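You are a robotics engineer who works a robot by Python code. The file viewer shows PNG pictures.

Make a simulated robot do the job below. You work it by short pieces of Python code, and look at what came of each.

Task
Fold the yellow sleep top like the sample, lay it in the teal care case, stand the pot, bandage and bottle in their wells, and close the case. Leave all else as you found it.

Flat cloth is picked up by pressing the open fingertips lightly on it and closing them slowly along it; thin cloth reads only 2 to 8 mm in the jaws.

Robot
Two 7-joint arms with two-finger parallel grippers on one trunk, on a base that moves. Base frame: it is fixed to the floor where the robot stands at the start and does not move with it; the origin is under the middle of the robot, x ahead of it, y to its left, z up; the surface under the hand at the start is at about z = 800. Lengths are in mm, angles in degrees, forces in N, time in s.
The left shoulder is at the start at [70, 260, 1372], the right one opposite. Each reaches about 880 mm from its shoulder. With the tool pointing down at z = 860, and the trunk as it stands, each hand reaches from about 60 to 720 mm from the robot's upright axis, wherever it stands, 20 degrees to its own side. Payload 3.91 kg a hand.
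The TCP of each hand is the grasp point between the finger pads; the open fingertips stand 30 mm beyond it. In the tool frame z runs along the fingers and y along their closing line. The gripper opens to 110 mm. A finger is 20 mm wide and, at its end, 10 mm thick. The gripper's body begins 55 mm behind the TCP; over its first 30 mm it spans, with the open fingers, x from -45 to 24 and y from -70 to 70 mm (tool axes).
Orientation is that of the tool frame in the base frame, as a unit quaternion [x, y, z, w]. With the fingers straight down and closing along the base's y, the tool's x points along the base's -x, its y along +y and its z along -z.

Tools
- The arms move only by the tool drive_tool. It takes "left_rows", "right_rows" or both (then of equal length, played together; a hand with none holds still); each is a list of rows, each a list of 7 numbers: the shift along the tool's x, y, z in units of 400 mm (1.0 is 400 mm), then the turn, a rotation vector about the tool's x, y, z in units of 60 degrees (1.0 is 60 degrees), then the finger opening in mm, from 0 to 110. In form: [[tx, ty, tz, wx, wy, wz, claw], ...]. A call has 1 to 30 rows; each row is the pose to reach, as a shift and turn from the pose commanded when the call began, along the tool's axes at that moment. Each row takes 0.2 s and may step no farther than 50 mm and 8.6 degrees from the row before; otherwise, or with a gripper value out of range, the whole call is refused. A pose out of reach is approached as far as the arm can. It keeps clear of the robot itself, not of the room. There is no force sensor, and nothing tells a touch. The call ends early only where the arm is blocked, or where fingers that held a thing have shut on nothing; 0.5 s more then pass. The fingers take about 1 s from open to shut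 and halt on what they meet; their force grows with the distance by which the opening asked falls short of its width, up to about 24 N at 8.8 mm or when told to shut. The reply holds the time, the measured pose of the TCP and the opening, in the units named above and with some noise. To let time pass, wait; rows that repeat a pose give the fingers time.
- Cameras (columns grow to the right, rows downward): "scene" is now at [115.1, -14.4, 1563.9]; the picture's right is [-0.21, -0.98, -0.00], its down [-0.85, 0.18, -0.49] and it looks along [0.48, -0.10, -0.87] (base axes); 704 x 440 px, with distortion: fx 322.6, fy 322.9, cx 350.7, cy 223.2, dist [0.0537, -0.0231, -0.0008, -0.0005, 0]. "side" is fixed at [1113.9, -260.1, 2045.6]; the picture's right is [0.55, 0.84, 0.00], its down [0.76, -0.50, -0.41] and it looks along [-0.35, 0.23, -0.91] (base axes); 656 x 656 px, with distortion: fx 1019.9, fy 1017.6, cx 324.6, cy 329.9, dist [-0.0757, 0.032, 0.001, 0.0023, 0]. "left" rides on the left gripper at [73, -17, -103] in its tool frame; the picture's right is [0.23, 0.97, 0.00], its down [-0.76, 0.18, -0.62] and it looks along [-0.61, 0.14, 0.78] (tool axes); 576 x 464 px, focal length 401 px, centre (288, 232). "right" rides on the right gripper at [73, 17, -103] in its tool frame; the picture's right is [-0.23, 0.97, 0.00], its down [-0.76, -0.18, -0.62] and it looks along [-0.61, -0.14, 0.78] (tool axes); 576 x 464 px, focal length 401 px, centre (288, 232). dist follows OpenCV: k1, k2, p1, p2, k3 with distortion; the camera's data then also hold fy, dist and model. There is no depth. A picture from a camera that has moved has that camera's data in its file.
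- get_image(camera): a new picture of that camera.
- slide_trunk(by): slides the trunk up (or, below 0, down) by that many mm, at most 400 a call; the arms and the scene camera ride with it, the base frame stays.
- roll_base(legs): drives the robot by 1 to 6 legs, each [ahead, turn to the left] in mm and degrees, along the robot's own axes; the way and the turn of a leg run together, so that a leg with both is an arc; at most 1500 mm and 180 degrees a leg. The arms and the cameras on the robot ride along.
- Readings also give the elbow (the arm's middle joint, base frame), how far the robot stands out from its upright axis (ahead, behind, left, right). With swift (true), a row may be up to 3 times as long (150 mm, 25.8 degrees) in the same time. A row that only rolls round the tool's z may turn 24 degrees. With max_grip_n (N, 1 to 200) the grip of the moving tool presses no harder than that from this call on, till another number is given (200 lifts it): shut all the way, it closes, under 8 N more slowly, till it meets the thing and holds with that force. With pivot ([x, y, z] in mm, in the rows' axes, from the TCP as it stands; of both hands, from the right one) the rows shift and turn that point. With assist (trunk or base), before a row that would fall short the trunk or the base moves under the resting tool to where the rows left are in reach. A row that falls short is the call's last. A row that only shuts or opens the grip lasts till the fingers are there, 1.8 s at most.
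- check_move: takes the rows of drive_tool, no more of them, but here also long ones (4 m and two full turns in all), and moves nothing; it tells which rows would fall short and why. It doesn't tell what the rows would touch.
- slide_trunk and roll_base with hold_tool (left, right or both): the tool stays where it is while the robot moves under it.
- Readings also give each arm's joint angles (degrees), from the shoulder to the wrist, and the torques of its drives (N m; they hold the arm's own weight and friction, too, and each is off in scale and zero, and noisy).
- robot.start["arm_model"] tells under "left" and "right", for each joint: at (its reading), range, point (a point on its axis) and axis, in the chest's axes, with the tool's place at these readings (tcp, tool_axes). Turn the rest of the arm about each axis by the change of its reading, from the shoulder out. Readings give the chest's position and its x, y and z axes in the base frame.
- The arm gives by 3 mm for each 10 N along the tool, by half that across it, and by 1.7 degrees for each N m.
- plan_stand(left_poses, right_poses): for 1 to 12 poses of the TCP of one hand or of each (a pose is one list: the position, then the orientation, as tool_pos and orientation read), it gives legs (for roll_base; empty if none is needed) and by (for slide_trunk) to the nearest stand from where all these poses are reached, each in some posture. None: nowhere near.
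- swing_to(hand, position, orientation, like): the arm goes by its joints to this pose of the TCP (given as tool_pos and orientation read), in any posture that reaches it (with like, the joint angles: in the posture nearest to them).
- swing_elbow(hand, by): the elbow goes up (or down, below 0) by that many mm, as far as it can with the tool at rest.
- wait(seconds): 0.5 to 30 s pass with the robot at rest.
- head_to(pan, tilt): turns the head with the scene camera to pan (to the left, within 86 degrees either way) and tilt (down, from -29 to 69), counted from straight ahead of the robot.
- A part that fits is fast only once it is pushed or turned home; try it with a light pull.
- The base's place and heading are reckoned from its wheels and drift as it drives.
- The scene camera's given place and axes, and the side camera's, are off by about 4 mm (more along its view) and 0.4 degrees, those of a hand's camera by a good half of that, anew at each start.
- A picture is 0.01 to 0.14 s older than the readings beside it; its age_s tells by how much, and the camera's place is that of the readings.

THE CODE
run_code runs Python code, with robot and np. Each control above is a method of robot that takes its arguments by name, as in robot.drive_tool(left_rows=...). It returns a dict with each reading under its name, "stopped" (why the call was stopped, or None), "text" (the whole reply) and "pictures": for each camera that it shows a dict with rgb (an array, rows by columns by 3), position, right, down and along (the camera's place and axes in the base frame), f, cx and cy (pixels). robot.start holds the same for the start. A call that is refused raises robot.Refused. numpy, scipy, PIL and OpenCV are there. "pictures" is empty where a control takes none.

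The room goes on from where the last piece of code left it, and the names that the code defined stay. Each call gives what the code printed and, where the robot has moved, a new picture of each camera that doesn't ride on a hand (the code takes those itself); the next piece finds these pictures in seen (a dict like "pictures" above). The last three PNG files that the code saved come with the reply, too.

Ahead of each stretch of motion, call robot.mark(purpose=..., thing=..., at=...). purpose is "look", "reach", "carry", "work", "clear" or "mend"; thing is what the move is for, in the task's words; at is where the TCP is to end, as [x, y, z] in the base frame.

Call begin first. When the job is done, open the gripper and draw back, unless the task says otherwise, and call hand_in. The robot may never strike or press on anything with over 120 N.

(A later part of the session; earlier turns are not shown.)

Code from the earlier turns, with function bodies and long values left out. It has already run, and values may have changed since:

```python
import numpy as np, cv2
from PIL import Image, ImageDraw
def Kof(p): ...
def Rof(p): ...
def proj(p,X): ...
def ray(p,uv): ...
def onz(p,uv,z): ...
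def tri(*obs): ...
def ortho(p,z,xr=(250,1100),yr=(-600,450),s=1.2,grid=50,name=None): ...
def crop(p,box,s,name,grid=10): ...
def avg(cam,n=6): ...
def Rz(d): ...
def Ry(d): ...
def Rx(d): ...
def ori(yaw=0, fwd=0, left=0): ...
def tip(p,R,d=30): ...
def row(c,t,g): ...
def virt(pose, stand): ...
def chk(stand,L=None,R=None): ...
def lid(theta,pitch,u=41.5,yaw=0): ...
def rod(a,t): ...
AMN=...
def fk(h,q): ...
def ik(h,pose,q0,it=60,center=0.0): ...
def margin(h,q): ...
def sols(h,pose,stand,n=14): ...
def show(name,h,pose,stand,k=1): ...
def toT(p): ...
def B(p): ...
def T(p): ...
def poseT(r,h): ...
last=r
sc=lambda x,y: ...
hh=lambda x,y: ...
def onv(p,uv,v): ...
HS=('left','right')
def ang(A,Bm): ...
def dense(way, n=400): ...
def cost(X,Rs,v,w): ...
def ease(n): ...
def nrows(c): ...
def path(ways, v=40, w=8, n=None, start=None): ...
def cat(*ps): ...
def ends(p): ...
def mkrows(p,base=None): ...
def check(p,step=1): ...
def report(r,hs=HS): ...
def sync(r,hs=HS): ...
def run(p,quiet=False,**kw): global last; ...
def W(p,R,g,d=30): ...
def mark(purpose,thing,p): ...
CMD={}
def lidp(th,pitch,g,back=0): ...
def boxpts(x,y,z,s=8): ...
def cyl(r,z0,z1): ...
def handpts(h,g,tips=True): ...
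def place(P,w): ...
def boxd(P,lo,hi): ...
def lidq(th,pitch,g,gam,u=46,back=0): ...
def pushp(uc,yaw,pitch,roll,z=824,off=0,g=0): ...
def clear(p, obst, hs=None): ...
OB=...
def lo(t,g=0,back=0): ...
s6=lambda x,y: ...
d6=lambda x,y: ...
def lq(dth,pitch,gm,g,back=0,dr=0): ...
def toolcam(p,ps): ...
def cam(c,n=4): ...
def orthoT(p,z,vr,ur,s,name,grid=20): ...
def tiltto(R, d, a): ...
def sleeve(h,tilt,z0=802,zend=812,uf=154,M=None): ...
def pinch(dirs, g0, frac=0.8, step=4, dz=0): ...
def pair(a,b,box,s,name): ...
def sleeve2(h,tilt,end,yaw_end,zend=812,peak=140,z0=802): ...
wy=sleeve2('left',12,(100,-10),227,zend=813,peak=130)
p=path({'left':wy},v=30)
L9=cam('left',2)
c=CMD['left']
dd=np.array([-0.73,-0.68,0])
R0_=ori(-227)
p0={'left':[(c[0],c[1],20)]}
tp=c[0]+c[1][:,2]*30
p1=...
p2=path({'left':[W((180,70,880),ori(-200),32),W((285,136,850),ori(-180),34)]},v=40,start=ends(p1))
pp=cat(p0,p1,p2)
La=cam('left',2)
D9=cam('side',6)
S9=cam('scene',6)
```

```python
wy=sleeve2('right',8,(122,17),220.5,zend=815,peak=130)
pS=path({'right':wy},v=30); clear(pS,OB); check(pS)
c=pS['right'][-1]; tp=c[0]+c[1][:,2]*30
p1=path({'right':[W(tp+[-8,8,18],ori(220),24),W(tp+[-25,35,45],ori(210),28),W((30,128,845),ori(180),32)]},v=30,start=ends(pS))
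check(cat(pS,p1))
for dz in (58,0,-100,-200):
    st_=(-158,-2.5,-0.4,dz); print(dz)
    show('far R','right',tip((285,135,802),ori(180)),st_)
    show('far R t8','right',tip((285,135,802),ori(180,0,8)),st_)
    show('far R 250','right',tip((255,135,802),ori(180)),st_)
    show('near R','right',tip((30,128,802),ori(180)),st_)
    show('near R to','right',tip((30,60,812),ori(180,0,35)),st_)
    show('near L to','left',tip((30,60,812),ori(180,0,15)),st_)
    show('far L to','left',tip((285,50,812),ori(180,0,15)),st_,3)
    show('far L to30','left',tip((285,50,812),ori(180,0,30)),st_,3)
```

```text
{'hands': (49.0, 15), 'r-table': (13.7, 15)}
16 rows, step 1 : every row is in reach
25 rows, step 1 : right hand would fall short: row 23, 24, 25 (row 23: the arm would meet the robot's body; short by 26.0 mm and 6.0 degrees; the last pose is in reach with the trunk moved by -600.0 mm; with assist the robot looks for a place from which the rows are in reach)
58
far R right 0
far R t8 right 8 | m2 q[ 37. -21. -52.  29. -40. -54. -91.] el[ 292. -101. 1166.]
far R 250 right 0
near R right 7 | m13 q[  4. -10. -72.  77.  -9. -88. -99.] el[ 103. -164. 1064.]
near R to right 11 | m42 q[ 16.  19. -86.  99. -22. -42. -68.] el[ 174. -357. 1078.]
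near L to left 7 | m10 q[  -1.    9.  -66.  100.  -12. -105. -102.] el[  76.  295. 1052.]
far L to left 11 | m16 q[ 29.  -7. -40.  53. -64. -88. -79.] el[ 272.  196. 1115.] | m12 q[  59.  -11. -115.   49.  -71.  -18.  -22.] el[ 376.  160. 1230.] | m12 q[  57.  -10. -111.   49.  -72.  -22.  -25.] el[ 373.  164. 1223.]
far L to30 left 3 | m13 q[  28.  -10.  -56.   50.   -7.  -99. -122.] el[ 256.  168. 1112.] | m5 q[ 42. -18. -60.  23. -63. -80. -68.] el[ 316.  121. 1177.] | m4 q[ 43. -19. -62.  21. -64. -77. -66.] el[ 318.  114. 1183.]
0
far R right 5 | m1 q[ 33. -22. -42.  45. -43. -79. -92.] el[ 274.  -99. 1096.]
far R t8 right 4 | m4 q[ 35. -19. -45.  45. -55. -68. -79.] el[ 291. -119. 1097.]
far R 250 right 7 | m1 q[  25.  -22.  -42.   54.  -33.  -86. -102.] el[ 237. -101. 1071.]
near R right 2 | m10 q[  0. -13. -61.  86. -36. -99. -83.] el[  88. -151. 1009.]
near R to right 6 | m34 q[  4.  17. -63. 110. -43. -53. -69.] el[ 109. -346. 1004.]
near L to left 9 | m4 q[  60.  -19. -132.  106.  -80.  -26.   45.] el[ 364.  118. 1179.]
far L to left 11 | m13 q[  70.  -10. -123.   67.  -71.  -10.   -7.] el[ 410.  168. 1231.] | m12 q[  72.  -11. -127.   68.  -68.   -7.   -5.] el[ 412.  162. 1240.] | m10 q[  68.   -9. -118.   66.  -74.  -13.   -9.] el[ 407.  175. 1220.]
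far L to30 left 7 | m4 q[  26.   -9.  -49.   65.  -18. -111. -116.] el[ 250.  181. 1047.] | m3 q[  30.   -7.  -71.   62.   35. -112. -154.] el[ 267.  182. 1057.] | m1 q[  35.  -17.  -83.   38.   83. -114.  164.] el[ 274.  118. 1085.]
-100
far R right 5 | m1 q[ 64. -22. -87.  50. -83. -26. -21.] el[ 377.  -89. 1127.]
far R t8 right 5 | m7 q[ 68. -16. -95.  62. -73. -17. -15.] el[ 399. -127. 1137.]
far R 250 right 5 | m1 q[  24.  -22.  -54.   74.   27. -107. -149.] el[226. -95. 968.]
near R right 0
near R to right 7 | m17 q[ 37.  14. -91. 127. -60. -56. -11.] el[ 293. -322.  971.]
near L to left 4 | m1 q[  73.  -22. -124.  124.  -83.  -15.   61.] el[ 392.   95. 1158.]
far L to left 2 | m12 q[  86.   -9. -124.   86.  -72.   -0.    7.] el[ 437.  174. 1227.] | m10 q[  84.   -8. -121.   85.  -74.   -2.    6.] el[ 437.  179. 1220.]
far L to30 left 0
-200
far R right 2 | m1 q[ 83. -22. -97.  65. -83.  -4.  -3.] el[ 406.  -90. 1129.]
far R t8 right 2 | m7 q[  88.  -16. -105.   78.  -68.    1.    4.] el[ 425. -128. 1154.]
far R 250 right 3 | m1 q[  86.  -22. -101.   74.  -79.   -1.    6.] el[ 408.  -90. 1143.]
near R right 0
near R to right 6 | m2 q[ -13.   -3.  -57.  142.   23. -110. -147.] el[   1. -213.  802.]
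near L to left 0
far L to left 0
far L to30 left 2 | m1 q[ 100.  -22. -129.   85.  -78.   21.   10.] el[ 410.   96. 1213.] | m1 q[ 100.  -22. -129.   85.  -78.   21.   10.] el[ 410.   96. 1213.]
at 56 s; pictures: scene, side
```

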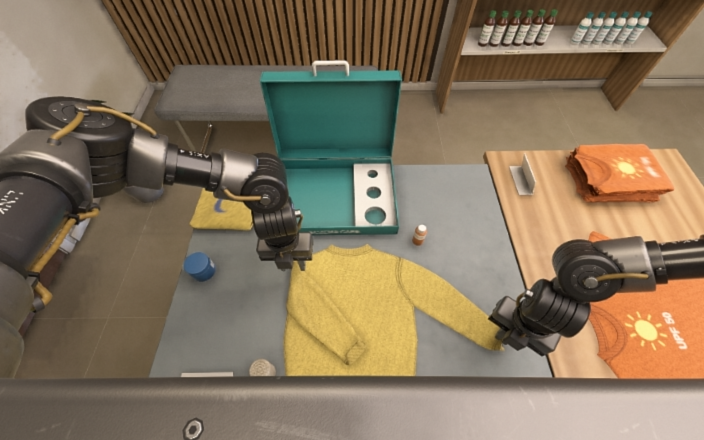

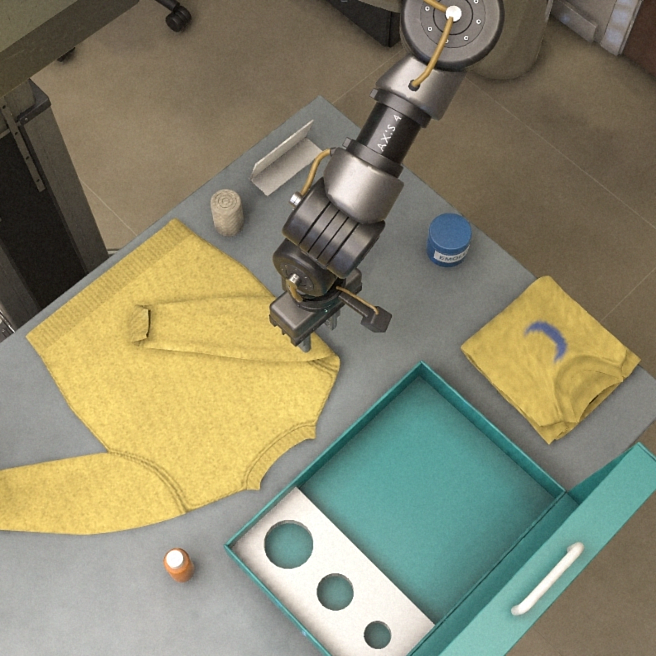

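```python
mark('work','right sleeve of the yellow sleep top (fold it in)',pS['right'][-1][0])
r=run(pS)
D9=cam('side',4);orthoT(D9,806,(-40,420),(-300,300),2,'c.png',50)
Ra=cam('right',2);crop(Ra,(0,0,576,340),2,'a.png',20)
def selfmotion(h,pose,q0,chest):
    # follow the arm's self-motion both ways from q0
    p=pose[0]-chest; P=(Rz(0.4)@p,Rz(0.4)@pose[1]); out=[]
    q,e,a,J_=ik(h,P,q0); rg=AMN[h]['rg']
    for sg in (1,-1):
        qq=q.copy(); prev=None; seq=[]
        for k in range(80):
            x,R,Pj,A=fk(h,qq); J=np.r_[np.cross(A,x-Pj).T/200,A.T]; nv=np.linalg.svd(J)[2][-1]
            if prev is None: nv=nv*np.sign(nv[2])*sg
            elif nv@prev<0: nv=-nv
            prev=nv; qn=qq+nv*5
            if (qn<rg[:,0]+1).any() or (qn>rg[:,1]-1).any(): break
            qq,e,a,Pj=ik(h,P,qn,it=5); seq.append((qq.copy(),Pj[3]+chest))
        out.append(seq)
    seq=out[0][::-1]+[(q,J_[3]+chest)]+out[1]
    for qq,el in seq[::max(1,len(seq)//8)]+seq[-1:]: print('  ',qq.round(),el.round())
ch=T(last['chest position'])
for w in (W((110,25,850),ori(215,0,0),24),W((90,50,850),ori(200,0,15),24)):
    print(w[0]); selfmotion('right',w,last['right_joint angles'],ch)
```

```text
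right: tcp [119.3 -13.6 844.2] tip [121.8 -16.7 814.5] err [-0.   0.2 -0.5] ang 0.3 gap 4.9 q [  67.  -15. -128.   99.  -70.  -29.  -12.] el [ 234. -146. 1213.] tq [16.78, -4.35, 5.06, 2.99, -0.12, -0.09, -0.13]
t 59.5 stopped None chest [-158.2   -2.9 1372.2]
[110.  25. 880.]
   [  61.   -9. -110.  101.  -81.  -31.  -12.] [ 229. -172. 1184.]
   [  63.  -10. -113.  101.  -78.  -29.  -12.] [ 233. -167. 1195.]
   [  65.  -11. -116.  102.  -75.  -28.  -11.] [ 238. -161. 1206.]
   [  67.  -12. -118.  102.  -72.  -27.  -10.] [ 241. -155. 1218.]
   [  69.  -14. -121.  102.  -69.  -25.   -8.] [ 244. -148. 1229.]
   [  71.  -15. -124.  103.  -66.  -24.   -7.] [ 246. -140. 1241.]
   [  73.  -16. -126.  103.  -63.  -23.   -6.] [ 247. -132. 1252.]
   [  75.  -18. -129.  104.  -60.  -21.   -5.] [ 248. -124. 1263.]
   [  77.  -19. -131.  104.  -56.  -20.   -4.] [ 247. -115. 1274.]
   [  79.  -21. -134.  104.  -53.  -19.   -2.] [ 246. -106. 1284.]
   [  79.  -21. -134.  104.  -53.  -19.   -2.] [ 246. -106. 1284.]
[ 90.   42.2 879. ]
   [ 44.   2. -92. 107. -81. -48. -15.] [ 175. -245. 1099.]
   [ 49.   1. -98. 108. -76. -46. -13.] [ 194. -241. 1119.]
   [  53.    0. -104.  108.  -70.  -43.  -10.] [ 211. -234. 1140.]
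   [  58.   -2. -110.  109.  -65.  -41.   -8.] [ 226. -224. 1162.]
   [  62.   -4. -116.  109.  -59.  -39.   -6.] [ 238. -211. 1185.]
   [  67.   -6. -122.  110.  -53.  -37.   -3.] [ 248. -195. 1209.]
   [  71.   -9. -127.  110.  -48.  -36.   -0.] [ 254. -177. 1232.]
   [  74.  -13. -133.  111.  -42.  -34.    3.] [ 257. -157. 1254.]
   [  78.  -17. -138.  111.  -36.  -33.    5.] [ 256. -135. 1276.]
   [  81.  -21. -143.  111.  -30.  -32.    8.] [ 252. -112. 1296.]
   [  81.  -21. -143.  111.  -30.  -32.    8.] [ 252. -112. 1296.]
at 60 s; pictures: scene, side, c.png, a.png
```

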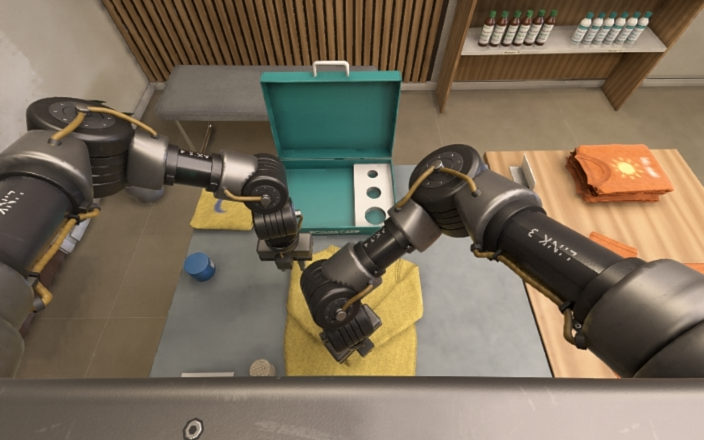

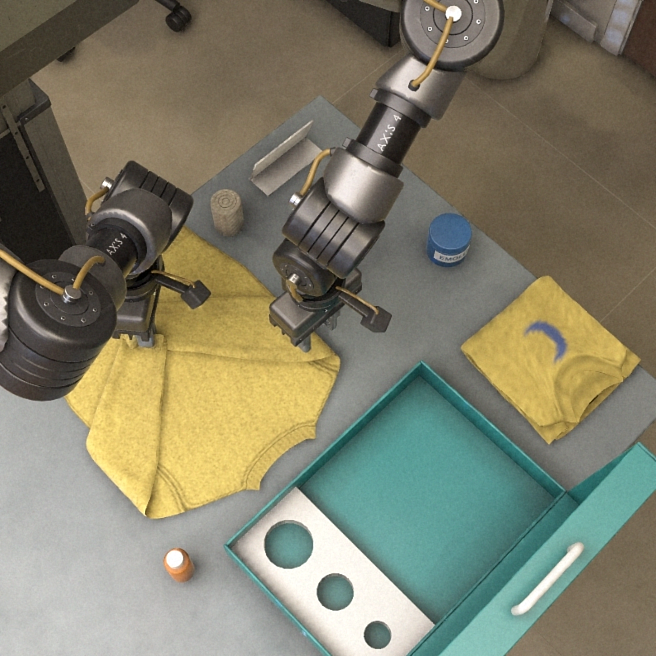

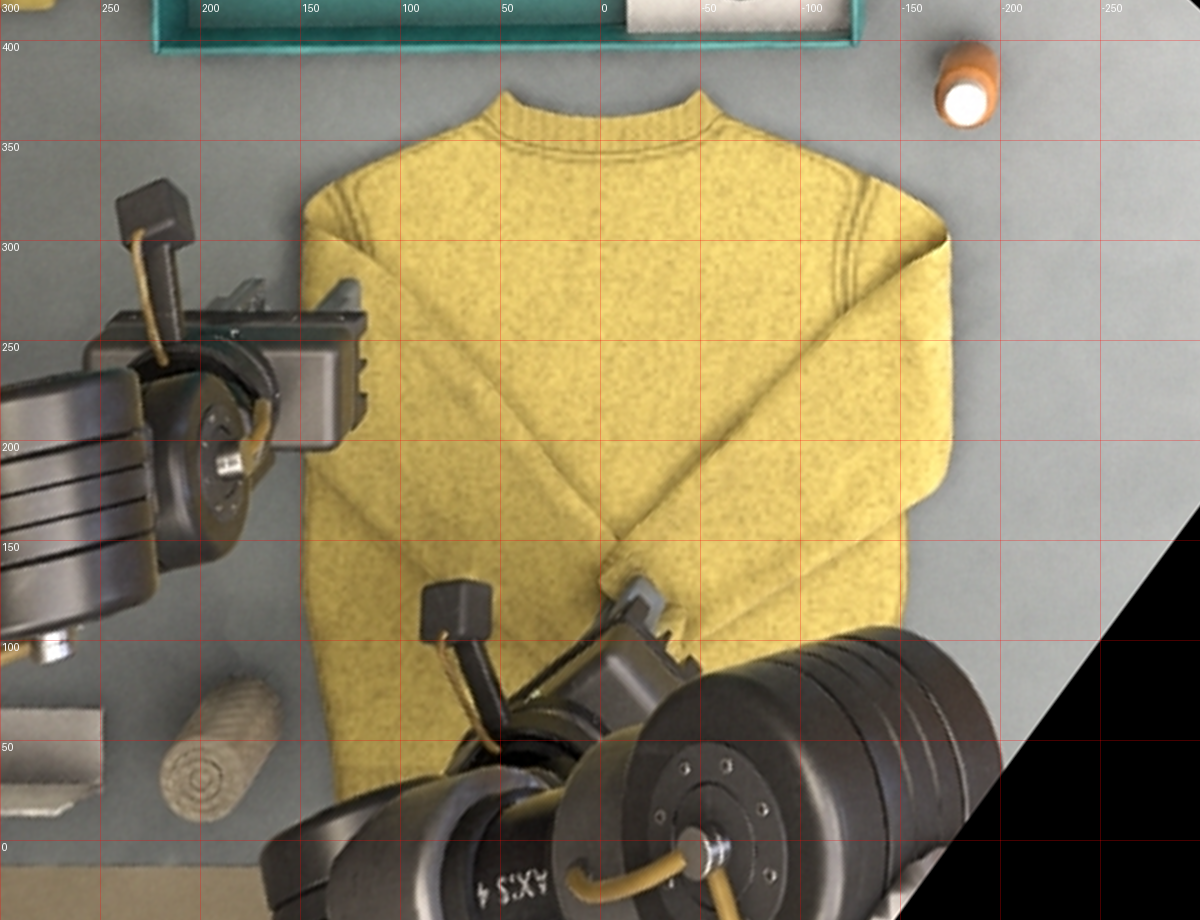

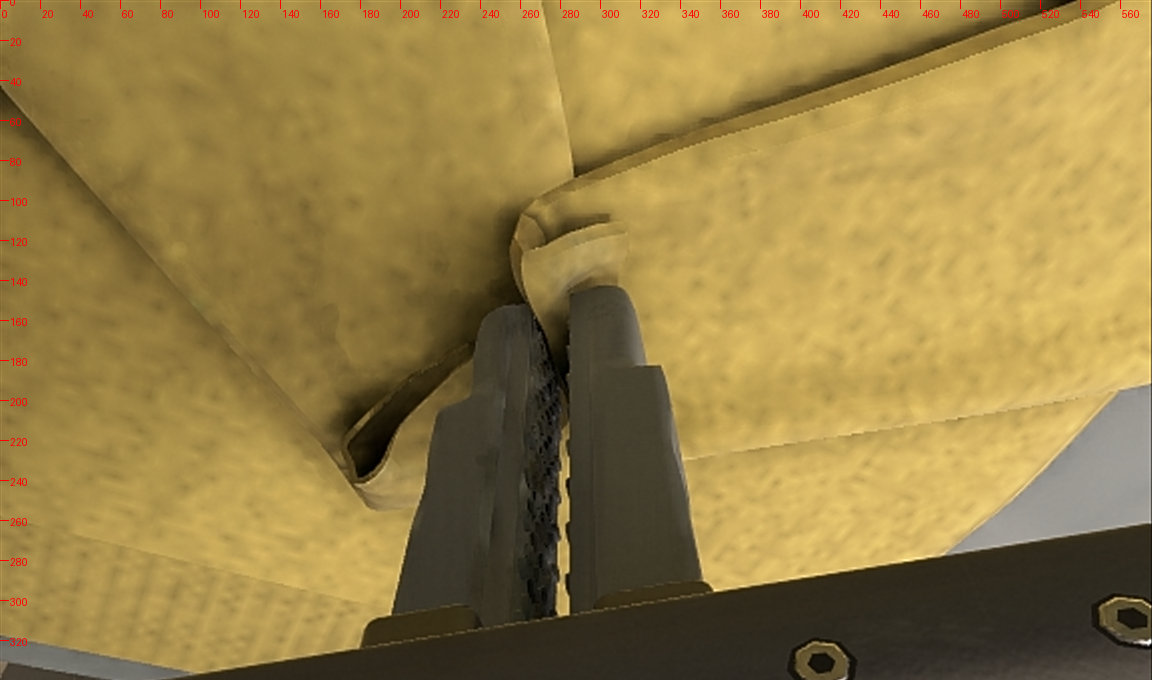

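```python
p=path({'right':[W((121,3,824),ori(221),0),W((118,26,816),ori(222),0)]},v=12)
t=check(p); clear(p,OB)
if 'every row' in t:
    mark('work','right sleeve of the yellow sleep top (fold it in)',p['right'][-1][0])
    r=run(p)
    D9=cam('side',4);orthoT(D9,806,(-40,420),(-300,300),2,'c.png',50)
    Ra=cam('right',2);crop(Ra,(0,0,576,340),2,'a.png',20)
for w in (W((90,60,850),ori(200,0,25),24),W((70,70,850),ori(190,0,30),24),W((60,90,850),ori(190,10,25),24)):
    print(w[0]); selfmotion('right',w,last['right_joint angles'],ch)
```

```text
5 rows, step 1 : every row is in reach
{'hands': (28.0, 3), 'r-table': (16.0, 4)}
right: tcp [117.7  26.  846.1] tip [117.7  26.  816.1] err [-0.3 -0.   0.1] ang 0.1 gap 4.9 q [  64.  -12. -121.   95.  -67.  -27.  -24.] el [ 232. -161. 1201.] tq [16.58, -4.95, 5.7, 2.71, 0.21, 0.01, -0.17]
t 61.0 stopped None chest [-158.2   -2.6 1372.5]
[ 90.   47.3 877.2]
   [ 21.   7. -64. 108. -83. -58. -45.] [  60. -284. 1023.]
   [ 28.   9. -73. 109. -75. -54. -42.] [  95. -296. 1041.]
   [ 35.  10. -83. 110. -68. -51. -38.] [ 129. -301. 1064.]
   [ 42.  10. -93. 110. -61. -48. -34.] [ 162. -299. 1089.]
   [  49.    9. -102.  111.  -54.  -46.  -30.] [ 193. -290. 1118.]
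   [  56.    6. -112.  111.  -46.  -44.  -25.] [ 219. -275. 1150.]
   [  62.    2. -121.  112.  -38.  -42.  -21.] [ 240. -252. 1182.]
   [  68.   -2. -130.  112.  -30.  -40.  -16.] [ 255. -224. 1215.]
   [  74.   -8. -138.  113.  -22.  -39.  -11.] [ 263. -190. 1247.]
   [  77.  -12. -144.  113.  -17.  -38.   -8.] [ 263. -165. 1267.]
[ 70.  55. 876.]
   [  6.   5. -49. 110. -81. -63. -55.] [ -27. -274.  998.]
   [ 12.   9. -58. 110. -74. -59. -50.] [   9. -295. 1007.]
   [ 19.  11. -68. 111. -67. -56. -46.] [  46. -310. 1021.]
   [ 26.  13. -78. 112. -61. -54. -41.] [  84. -318. 1039.]
   [ 34.  13. -88. 112. -54. -51. -36.] [ 121. -320. 1061.]
   [ 41.  12. -98. 113. -47. -49. -32.] [ 155. -314. 1086.]
   [  48.   10. -108.  113.  -40.  -47.  -27.] [ 187. -302. 1114.]
   [  55.    7. -117.  113.  -33.  -46.  -22.] [ 214. -282. 1144.]
   [  62.    3. -126.  114.  -26.  -44.  -17.] [ 236. -256. 1176.]
   [  67.   -3. -135.  114.  -18.  -43.  -12.] [ 251. -224. 1207.]
   [  73.   -9. -143.  114.  -10.  -43.   -7.] [ 258. -187. 1238.]
   [  73.   -9. -143.  114.  -10.  -43.   -7.] [ 258. -187. 1238.]
[ 54.8  77.5 876.8]
   [ -12.   -0.  -66.  112.   42.  -77. -169.] [-153. -234.  999.]
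   [  -7.    5.  -67.  113.   20.  -78. -143.] [-123. -266.  994.]
   [  -3.    7.  -66.  114.   -4.  -79. -118.] [ -96. -283.  993.]
   [  2.   8. -66. 113. -27. -78. -93.] [ -63. -288.  994.]
   [ 10.   8. -70. 112. -48. -76. -66.] [ -12. -286. 1001.]
   [ 23.   7. -83. 111. -59. -72. -39.] [  65. -278. 1025.]
   [  40.    3. -102.  111.  -57.  -66.  -17.] [ 150. -251. 1077.]
   [  56.   -7. -122.  112.  -48.  -60.    2.] [ 213. -193. 1151.]
   [  70.  -21. -140.  113.  -36.  -55.   19.] [ 230. -109. 1233.]
   [  70.  -21. -140.  113.  -36.  -55.   19.] [ 230. -109. 1233.]
at 61 s; pictures: scene, side, c.png, a.png
```

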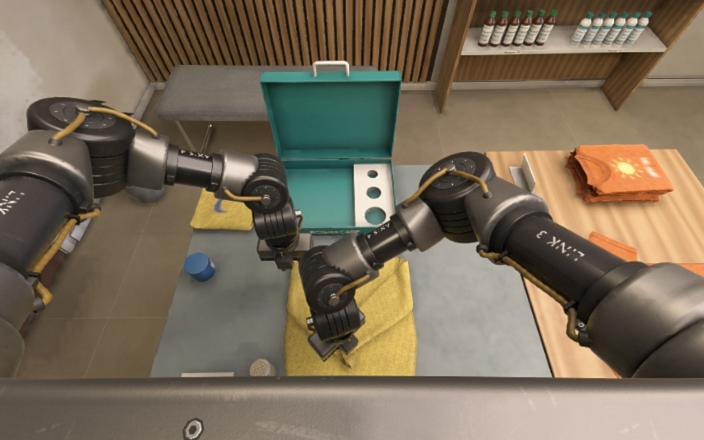

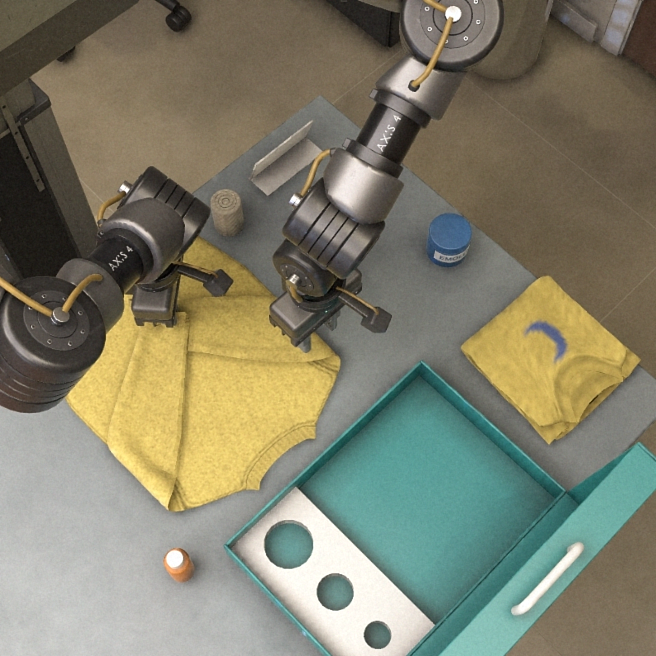

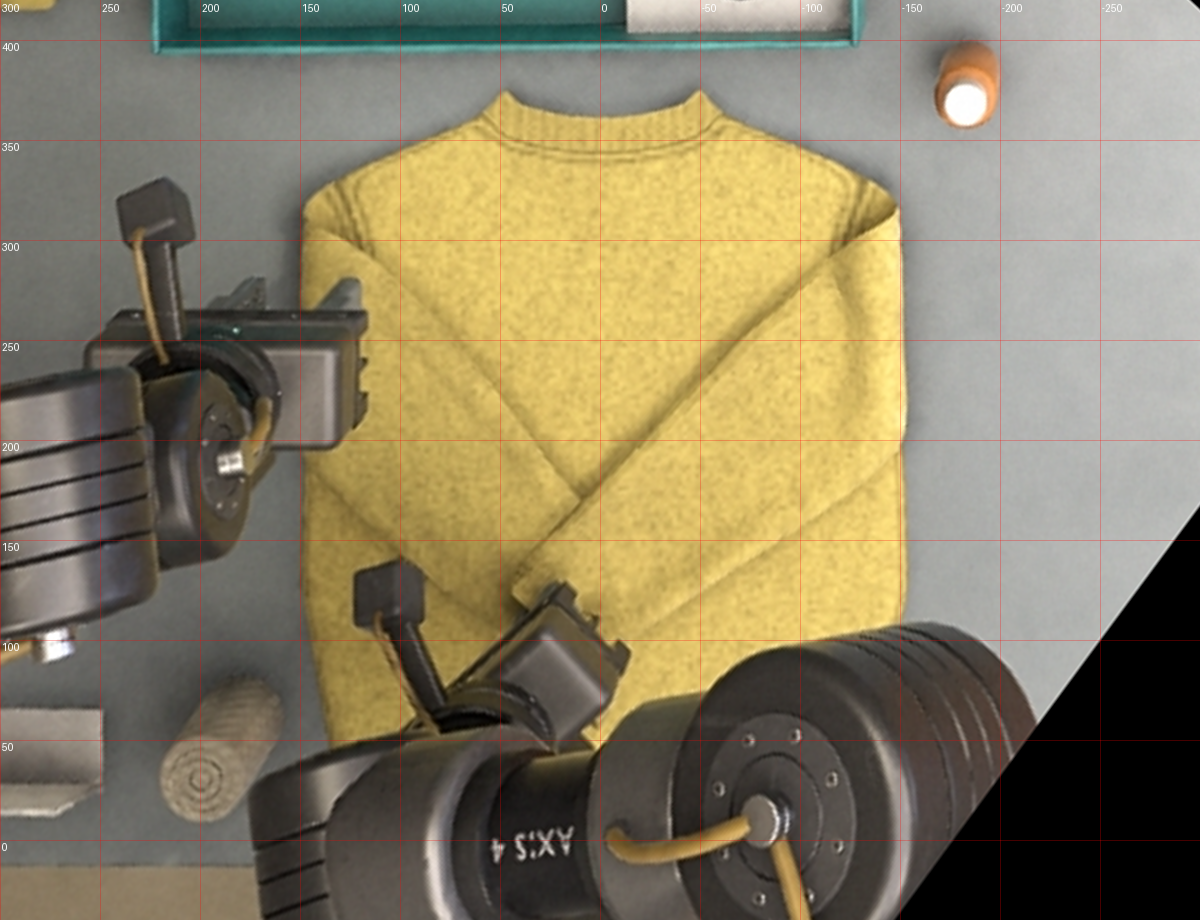

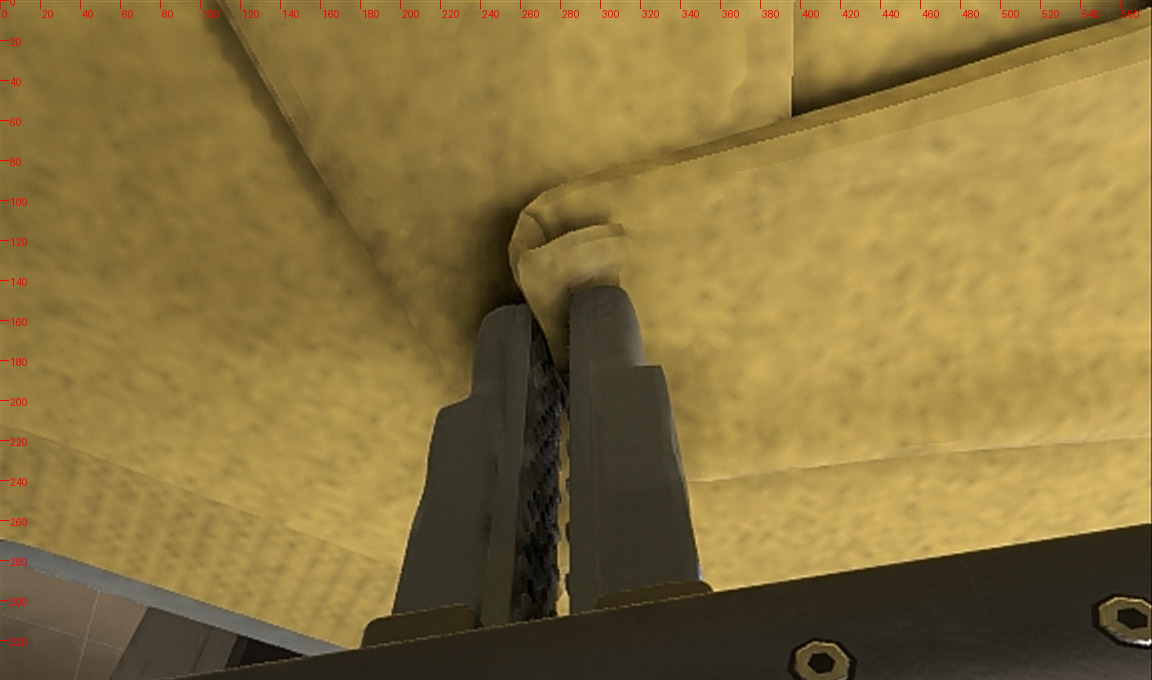

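```python
c=CMD['right']; tp=c[0]+c[1][:,2]*30; dd=np.array([-0.67,0.74,0])
p0={'right':[(c[0],c[1],20)]}
Rr=ori(220)
p1=path({'right':[W(tp+dd*10+[0,0,-2],tiltto(ori(220),(0,1),4),20),W(tp+dd*42+[0,0,-2],tiltto(ori(215),(0.2,1),14),20)]},v=14,start=ends(p0))
for mid in ([W((62,90,848),ori(190,10,25),24),W((35,125,850),ori(180,8,18),26)],[W((62,90,848),ori(190,15,30),24),W((30,130,850),ori(180,15,25),26)],[W((62,90,848),ori(190,10,25),24)]):
    p2=path({'right':mid+[W((28,130,835),ori(180),26)]},v=30,w=6,start=ends(p1))
    pp=cat(p0,p1,p2); check(pp); clear(pp,OB)
```

```text
16 rows, step 1 : right hand would fall short: row 13, 14, 15, 16 (row 13: the arm would meet the robot's body; short by 5.0 mm and 4.0 degrees; the last pose is in reach with the trunk moved by -600.0 mm; with assist the robot looks for a place from which the rows are in reach)
{'hands': (28.0, 0), 'r-table': (9.1, 3), 'r-bandage': (-0.1, 14)}
18 rows, step 1 : right hand would fall short: row 17, 18 (row 17: the arm would meet the robot's body; short by 4.0 mm and 5.0 degrees; the last pose is in reach with the trunk moved by -600.0 mm; with assist the robot looks for a place from which the rows are in reach)
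{'hands': (28.0, 0), 'r-table': (9.1, 3), 'r-bandage': (0.0, 17)}
15 rows, step 1 : right hand would fall short: row 13, 14, 15 (row 13: the arm would meet the robot's body; short by 10.0 mm and 4.0 degrees; the last pose is in reach with the trunk moved by -600.0 mm; with assist the robot looks for a place from which the rows are in reach)
{'hands': (28.0, 0), 'r-table': (9.1, 3), 'r-bandage': (0.0, 14)}
at 61 s; pictures: scene, side
```

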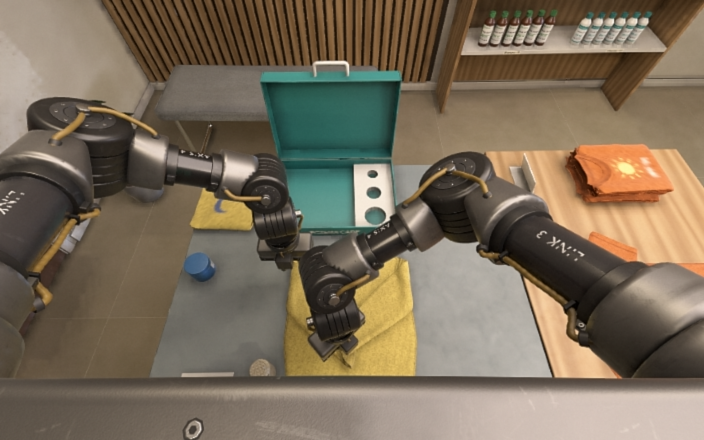

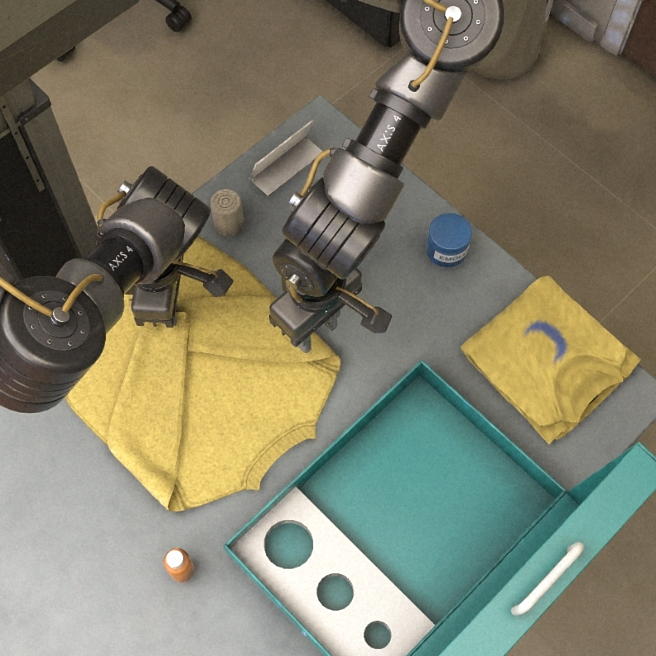

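```python
p2=path({'right':[W((62,90,846),ori(190,10,25),24)]},v=25,w=6,start=ends(p1))
pp=cat(p0,p1,p2)
mark('clear','right cuff of the yellow sleep top',pp['right'][-1][0])
r=run(pp)
mark('reach','left hem corner of the yellow sleep top',[22,128,832])
dz=998-r['right_elbow'][2]
r=robot.swing_elbow(hand='right',by=dz); last=r; print(r['text'][:200]); report(r)
D9=cam('side',4);orthoT(D9,806,(-40,420),(-300,300),2,'c.png',50)
Ra=cam('right',2);crop(Ra,(0,0,576,340),2,'a.png',20)
La=cam('left',2);crop(La,(0,0,576,340),2,'b.png',20)
```

```text
right: tcp [ 56.6  77.  872.9] tip [ 61.7  89.5 846.1] err [-0.2 -0.5  0.1] ang 0.2 gap 22.9 q [  52.   -3. -117.  111.  -49.  -61.   -5.] el [ 197. -218. 1129.] tq [13.65, -5.47, 5.7, 4.79, 0.64, -0.09, -0.16]
t 64.3 stopped None chest [-158.2   -2.6 1372.5]
time: 65.9
left_tool_pos: [653.8, 29.2, 879.9]
left_orientation: [0.996, 0.091, -0.002, 0.002]
left_finger_gap: 35.1
left_joint angles: [75.0, 17.2, -116.5, 95.3, -60.1, -16.7, -12.9]
left_joint torqu
left: tcp [284.5 136.  879.9] tip [284.4 135.9 849.9] err [-0.5  0.  -0.1] ang 0.4 gap 35.1 q [  75.   17. -116.   95.  -60.  -17.  -13.] el [ 268.  339. 1263.] tq [18.24, -0.64, 5.69, 0.8, -0.07, -0.02, 0.2]
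right: tcp [ 56.   77.7 872.4] tip [ 61.1  90.2 845.6] err [-0.8  0.2 -0.4] ang 0.3 gap 22.9 q [ 13.   8. -72. 111. -50. -75. -62.] el [   1. -288. 1005.] tq [8.2, -4.95, 1.5, 7.37, 0.62, 0.17, -0.14]
t 65.9 stopped None chest [-158.9   -2.3 1372.1]
at 66 s; pictures: scene, side, c.png, a.png, b.png
```

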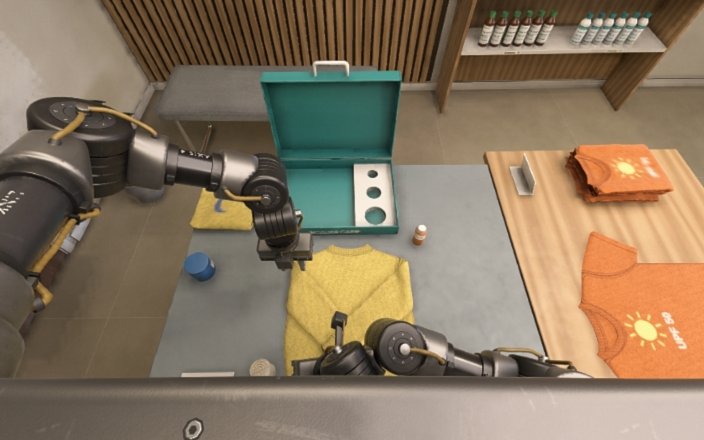

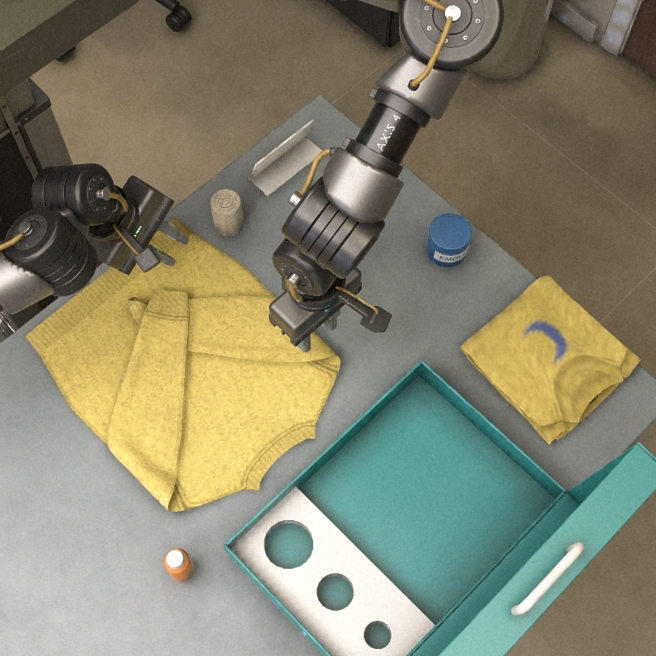

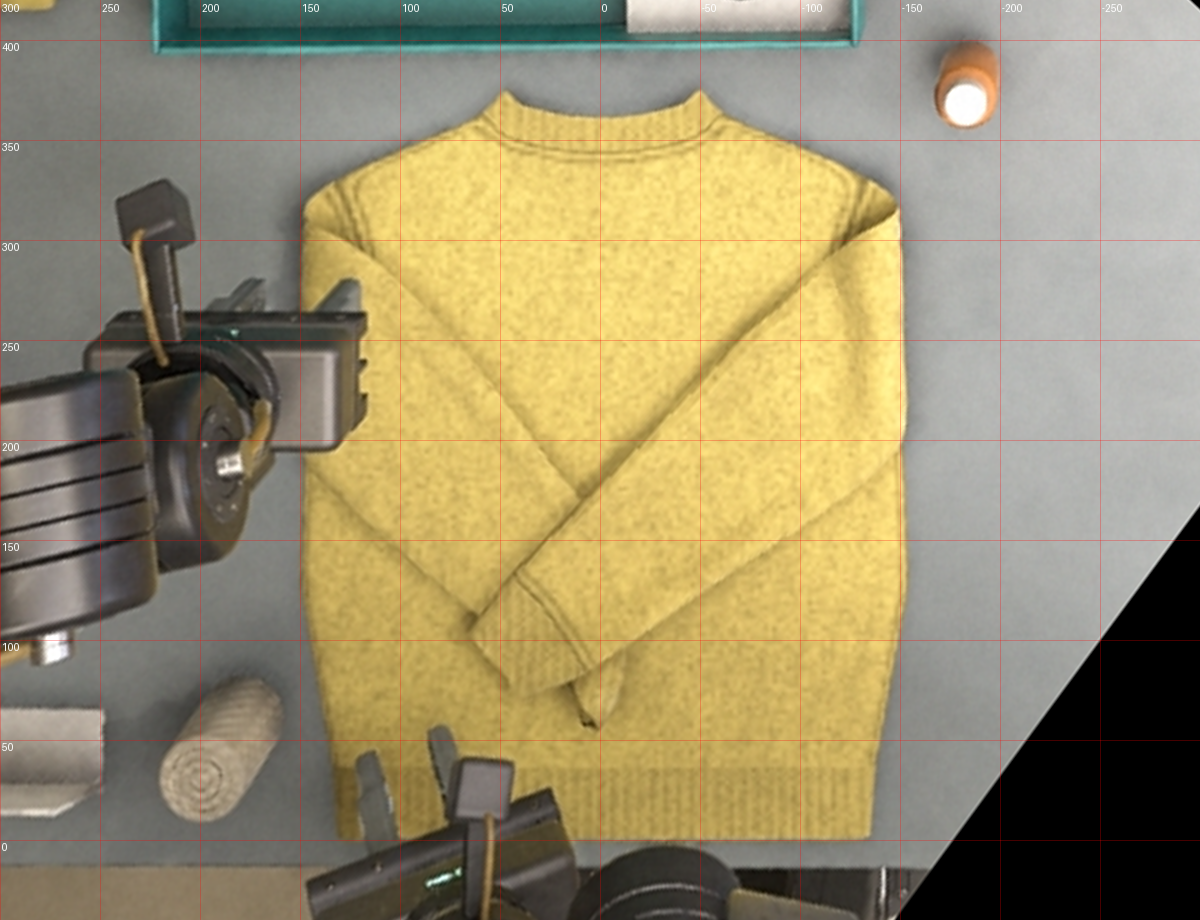

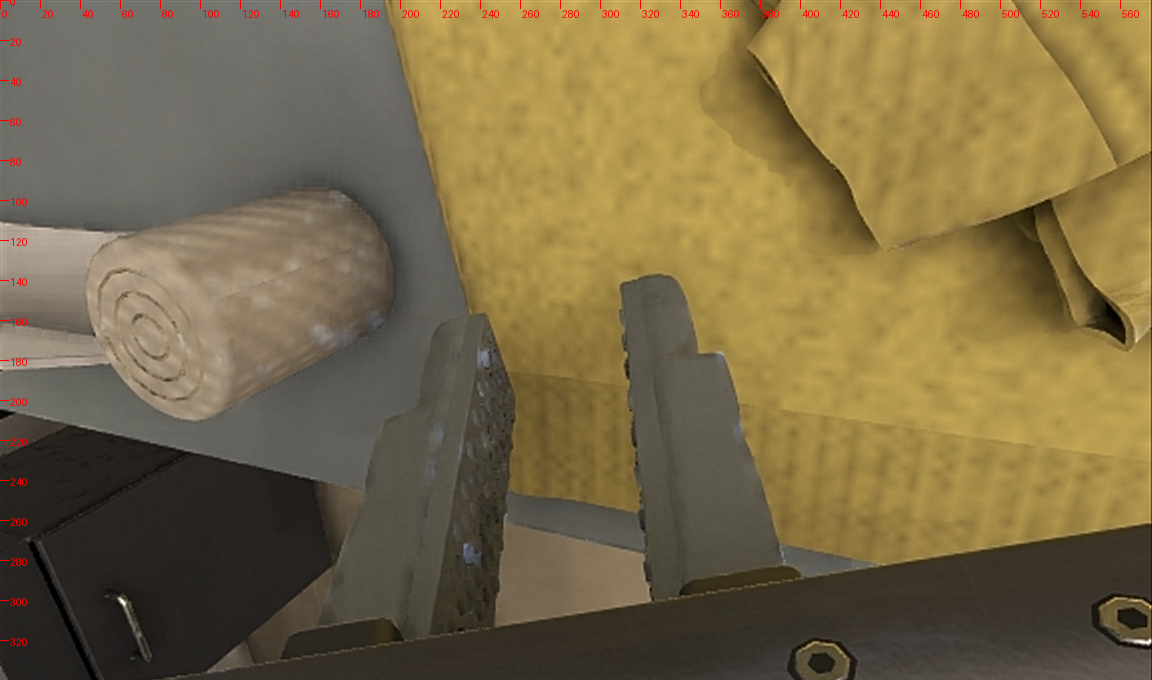

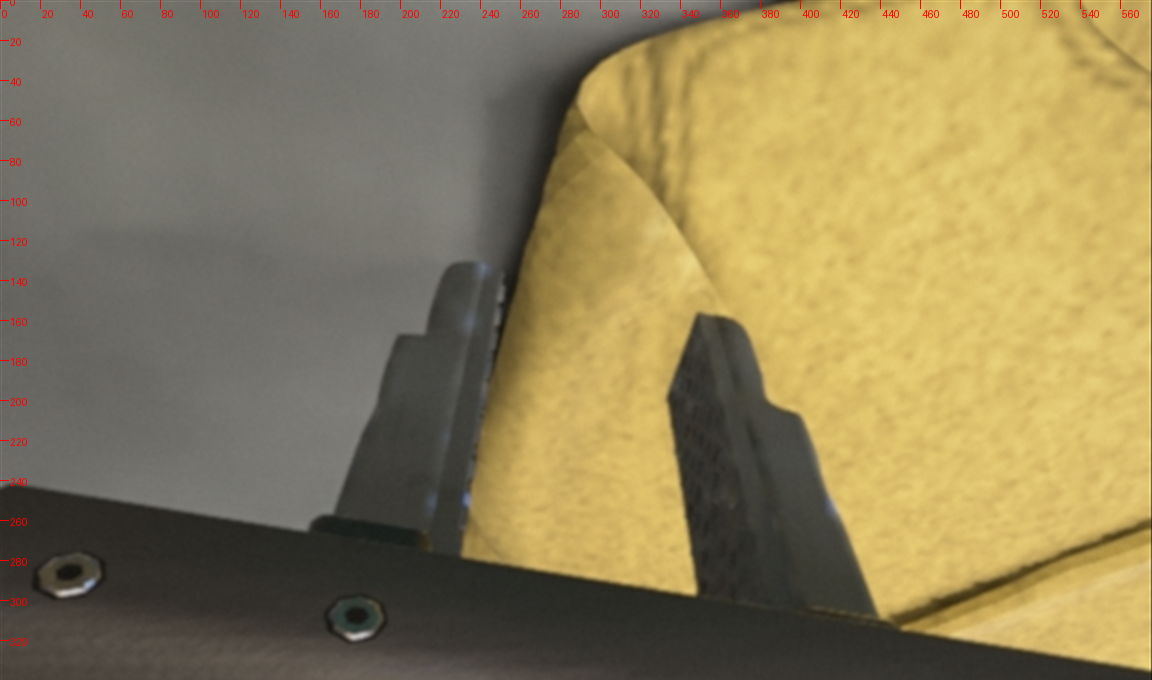

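```python
A=orthoT(La,806,(230,370),(70,200),5,None,10);Bb=orthoT(Ra,803,(-20,120),(70,200),5,None,10)
im=Image.new('RGB',(A.width*2,A.height)); im.paste(A,(0,0)); im.paste(Bb,(A.width,0)); im.save('a.png')
def sidefold(s,vn,vf,Mn,Mf,En,Ef,zn=814,zf=819,tl=10):
    # s=+1: left edge; returns near and far waypoints (fingertip)
    near=[];far=[]
    for (fn,hn),(ff,hf),t,dv in zip(((.2,813),(.5,828),(.88,841),(1.02,830),(1,zn)),((.15,818),(.43,840),(.77,857),(.97,842),(1,zf)),(0,.25,.7,1,1),(1,2,2,2,1.5)):
        near.append(W((vn-dv,s*(Mn+(En-Mn)*fn),hn),ori(180,0,s*tl*t),0))
        far.append(W((vf+dv,s*(Mf+(Ef-Mf)*ff),hf),ori(180,0,s*(-5*(1-t)+tl*t)),0))
    return near,far
gn=W((22,121,801),ori(180),20); gf=W((290,138,802),ori(180,0,-5),24)
up=lambda w,dz:(w[0]+[0,0,dz],w[1],w[2])
pA=path({'right':[W((30,112,835),ori(183,3,8),20),up(gn,10)],'left':[up(gf,14)]},v=20,w=6)
near,far=sidefold(1,22,290,113,128,67,56)
pB=path({'right':near,'left':far},v=12,start={'right':gn,'left':gf})
pC=path({'right':[W((22,35,812),ori(180,0,-10),18)],'left':[W((290,25,817),ori(180,0,-10),18)]},v=12,start=ends(pB))
pp=cat(pA,pB,pC); check(pp); clear(pp,OB)
```

```text
22 rows, step 1 : right hand would fall short: row 5, 6, 7 (row 5: the arm would meet the robot's body; short by 15.0 mm and 5.0 degrees; another posture of the arm reaches the last pose; with assist the robot looks for a place from which the rows are in reach)
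{'hands': (103.0, 3), 'r-table': (3.3, 6), 'r-bandage': (13.4, 5), 'l-table': (4.1, 6)}
at 66 s; pictures: scene, side, a.png
```

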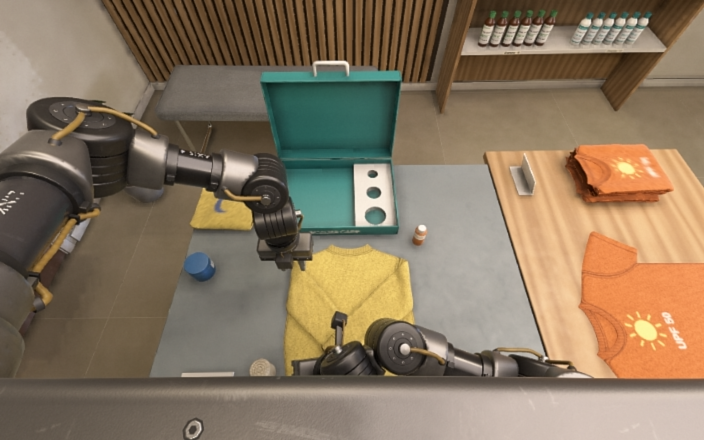

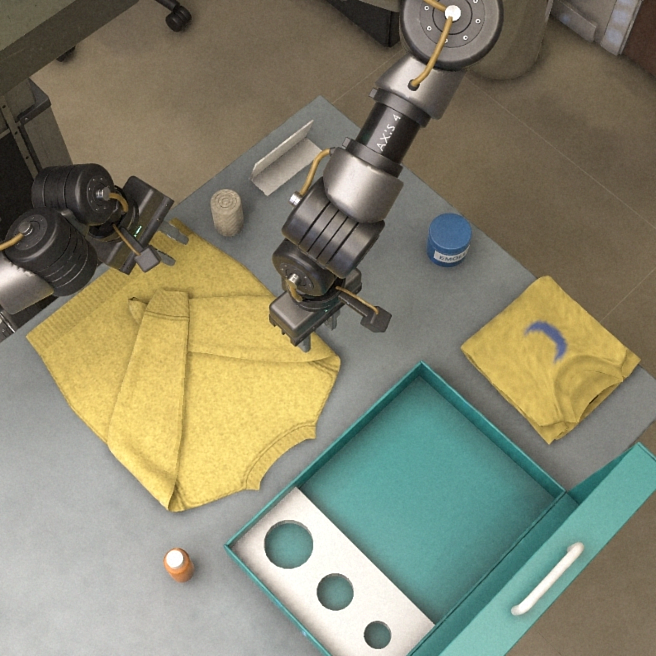

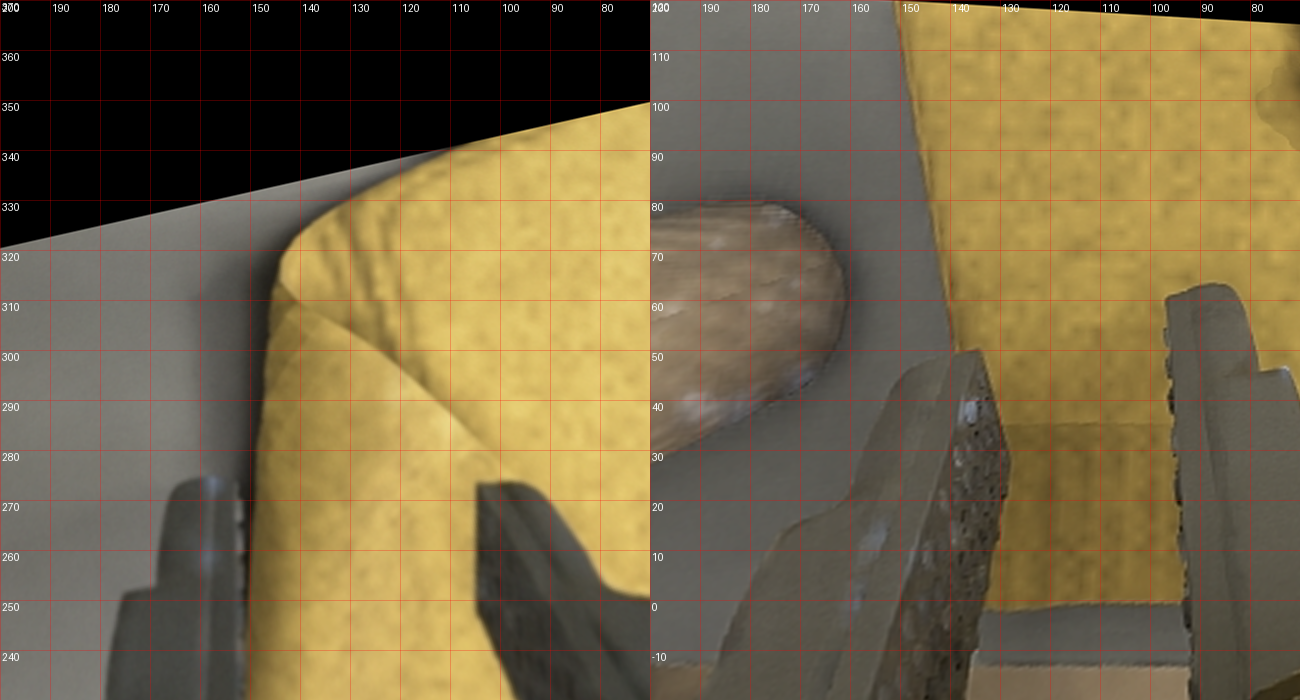

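```python
import re
def brief(p):
    n=max(len(x) for x in p.values()); step=int(np.ceil(n/30)); idx=list(range(n-1,-1,-step))[::-1]
    t=robot.check_move(**mkrows({h:[x[i] for i in idx] for h,x in p.items()}))['text']
    return f'{n}r '+t.split('; with assist')[0][:230]
for name,wy in {
 'direct':[W((22,121,803),ori(180),20)],
 'slow':[W((40,105,840),ori(185,5,12),20),W((22,121,803),ori(180),20)],
 'lean5':[W((22,121,803),ori(180,0,5),20)],
 'fwd8':[W((22,121,803),ori(180,8,0),20)],
 'back8':[W((22,121,803),ori(180,-8,0),20)],
 'v40':[W((40,124,803),ori(180),20)],
 'via':[W((20,90,840),ori(180,20,10),20),W((20,121,830),ori(180,15,0),20),W((22,121,803),ori(180),20)],
 'via2':[W((20,60,840),ori(180,10,5),20),W((22,121,803),ori(180),20)],
}.items():
    print(name,brief(path({'right':wy},v=15,w=3)))
selfmotion('right',W((22,121,803),ori(180),20),[4,-7,-77,91,12,-99,-115],ch)
selfmotion('right',CMD['right'],last['right_joint angles'],ch)
```

```text
direct 11r right hand would fall short: row 10, 11 (row 10: the arm would meet the robot's body; short by 5.0 mm and 2.0 degrees; the last pose is in reach with the trunk moved by -650.0 mm
slow 11r right hand would fall short: row 10, 11 (row 10: the arm would meet the robot's body; short by 8.0 mm and 2.0 degrees; the last pose is in reach with the trunk moved by -650.0 mm
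lean5 10r every row is in reach
fwd8 10r every row is in reach
back8 12r right hand would fall short: row 9, 10, 11, 12 (row 9: the arm would meet the robot's body; short by 6.0 mm and 3.0 degrees; the last pose is in reach with the trunk moved by -650.0 mm
v40 11r right hand would fall short: row 9, 10, 11 (row 9: the arm would meet the robot's body; short by 6.0 mm and 3.0 degrees; the last pose is in reach with the trunk moved by -650.0 mm
via 17r right hand would fall short: row 11, 12, 13, 14, 15, 16, 17 (row 11: the arm would meet the robot's body; short by 6.0 mm and 3.0 degrees; the last pose is in reach with the trunk moved by -650.0 mm
via2 14r right hand would fall short: row 13, 14 (row 13: the arm would meet the robot's body; short by 12.0 mm and 1.0 degrees; the last pose is in reach with the trunk moved by -650.0 mm
   [  -2.  -20.  -47.   79.  -82. -105.  -51.] [ -82. -113. 1024.]
   [  -2.  -16.  -53.   84.  -63. -102.  -64.] [ -81. -136. 1015.]
   [  -1.  -13.  -59.   87.  -44. -101.  -77.] [ -79. -154. 1008.]
   [   0.  -10.  -66.   90.  -24. -100.  -91.] [ -74. -168. 1005.]
   [   2.   -9.  -73.   90.   -4.  -99. -104.] [ -66. -176. 1003.]
   [   4.   -9.  -79.   90.   16.  -99. -117.] [ -55. -177. 1004.]
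   [   7.   -9.  -86.   88.   36. -100. -130.] [ -44. -170. 1007.]
   [   9.  -11.  -92.   85.   56. -101. -144.] [ -32. -157. 1012.]
   [  12.  -14.  -98.   81.   75. -104. -157.] [ -20. -140. 1020.]
   [  13.  -16. -100.   79.   82. -106. -162.] [ -14. -131. 1024.]
   [ -14.   -1.  -63.  112.   40.  -76. -170.] [-163. -228. 1002.]
   [  -8.    4.  -66.  113.   19.  -78. -144.] [-129. -263.  995.]
   [  -3.    7.  -65.  113.   -4.  -78. -118.] [ -98. -282.  993.]
   [  3.   8. -66. 112. -27. -77. -92.] [ -59. -290.  995.]
   [ 12.   8. -72. 111. -46. -75. -65.] [  -2. -289. 1003.]
   [ 26.   7. -86. 111. -56. -71. -39.] [  78. -280. 1031.]
   [  42.    2. -105.  111.  -54.  -65.  -17.] [ 161. -248. 1086.]
   [  58.   -8. -125.  111.  -45.  -59.    2.] [ 218. -186. 1162.]
   [  70.  -21. -140.  112.  -34.  -55.   18.] [ 230. -111. 1231.]
at 66 s; pictures: scene, side
```

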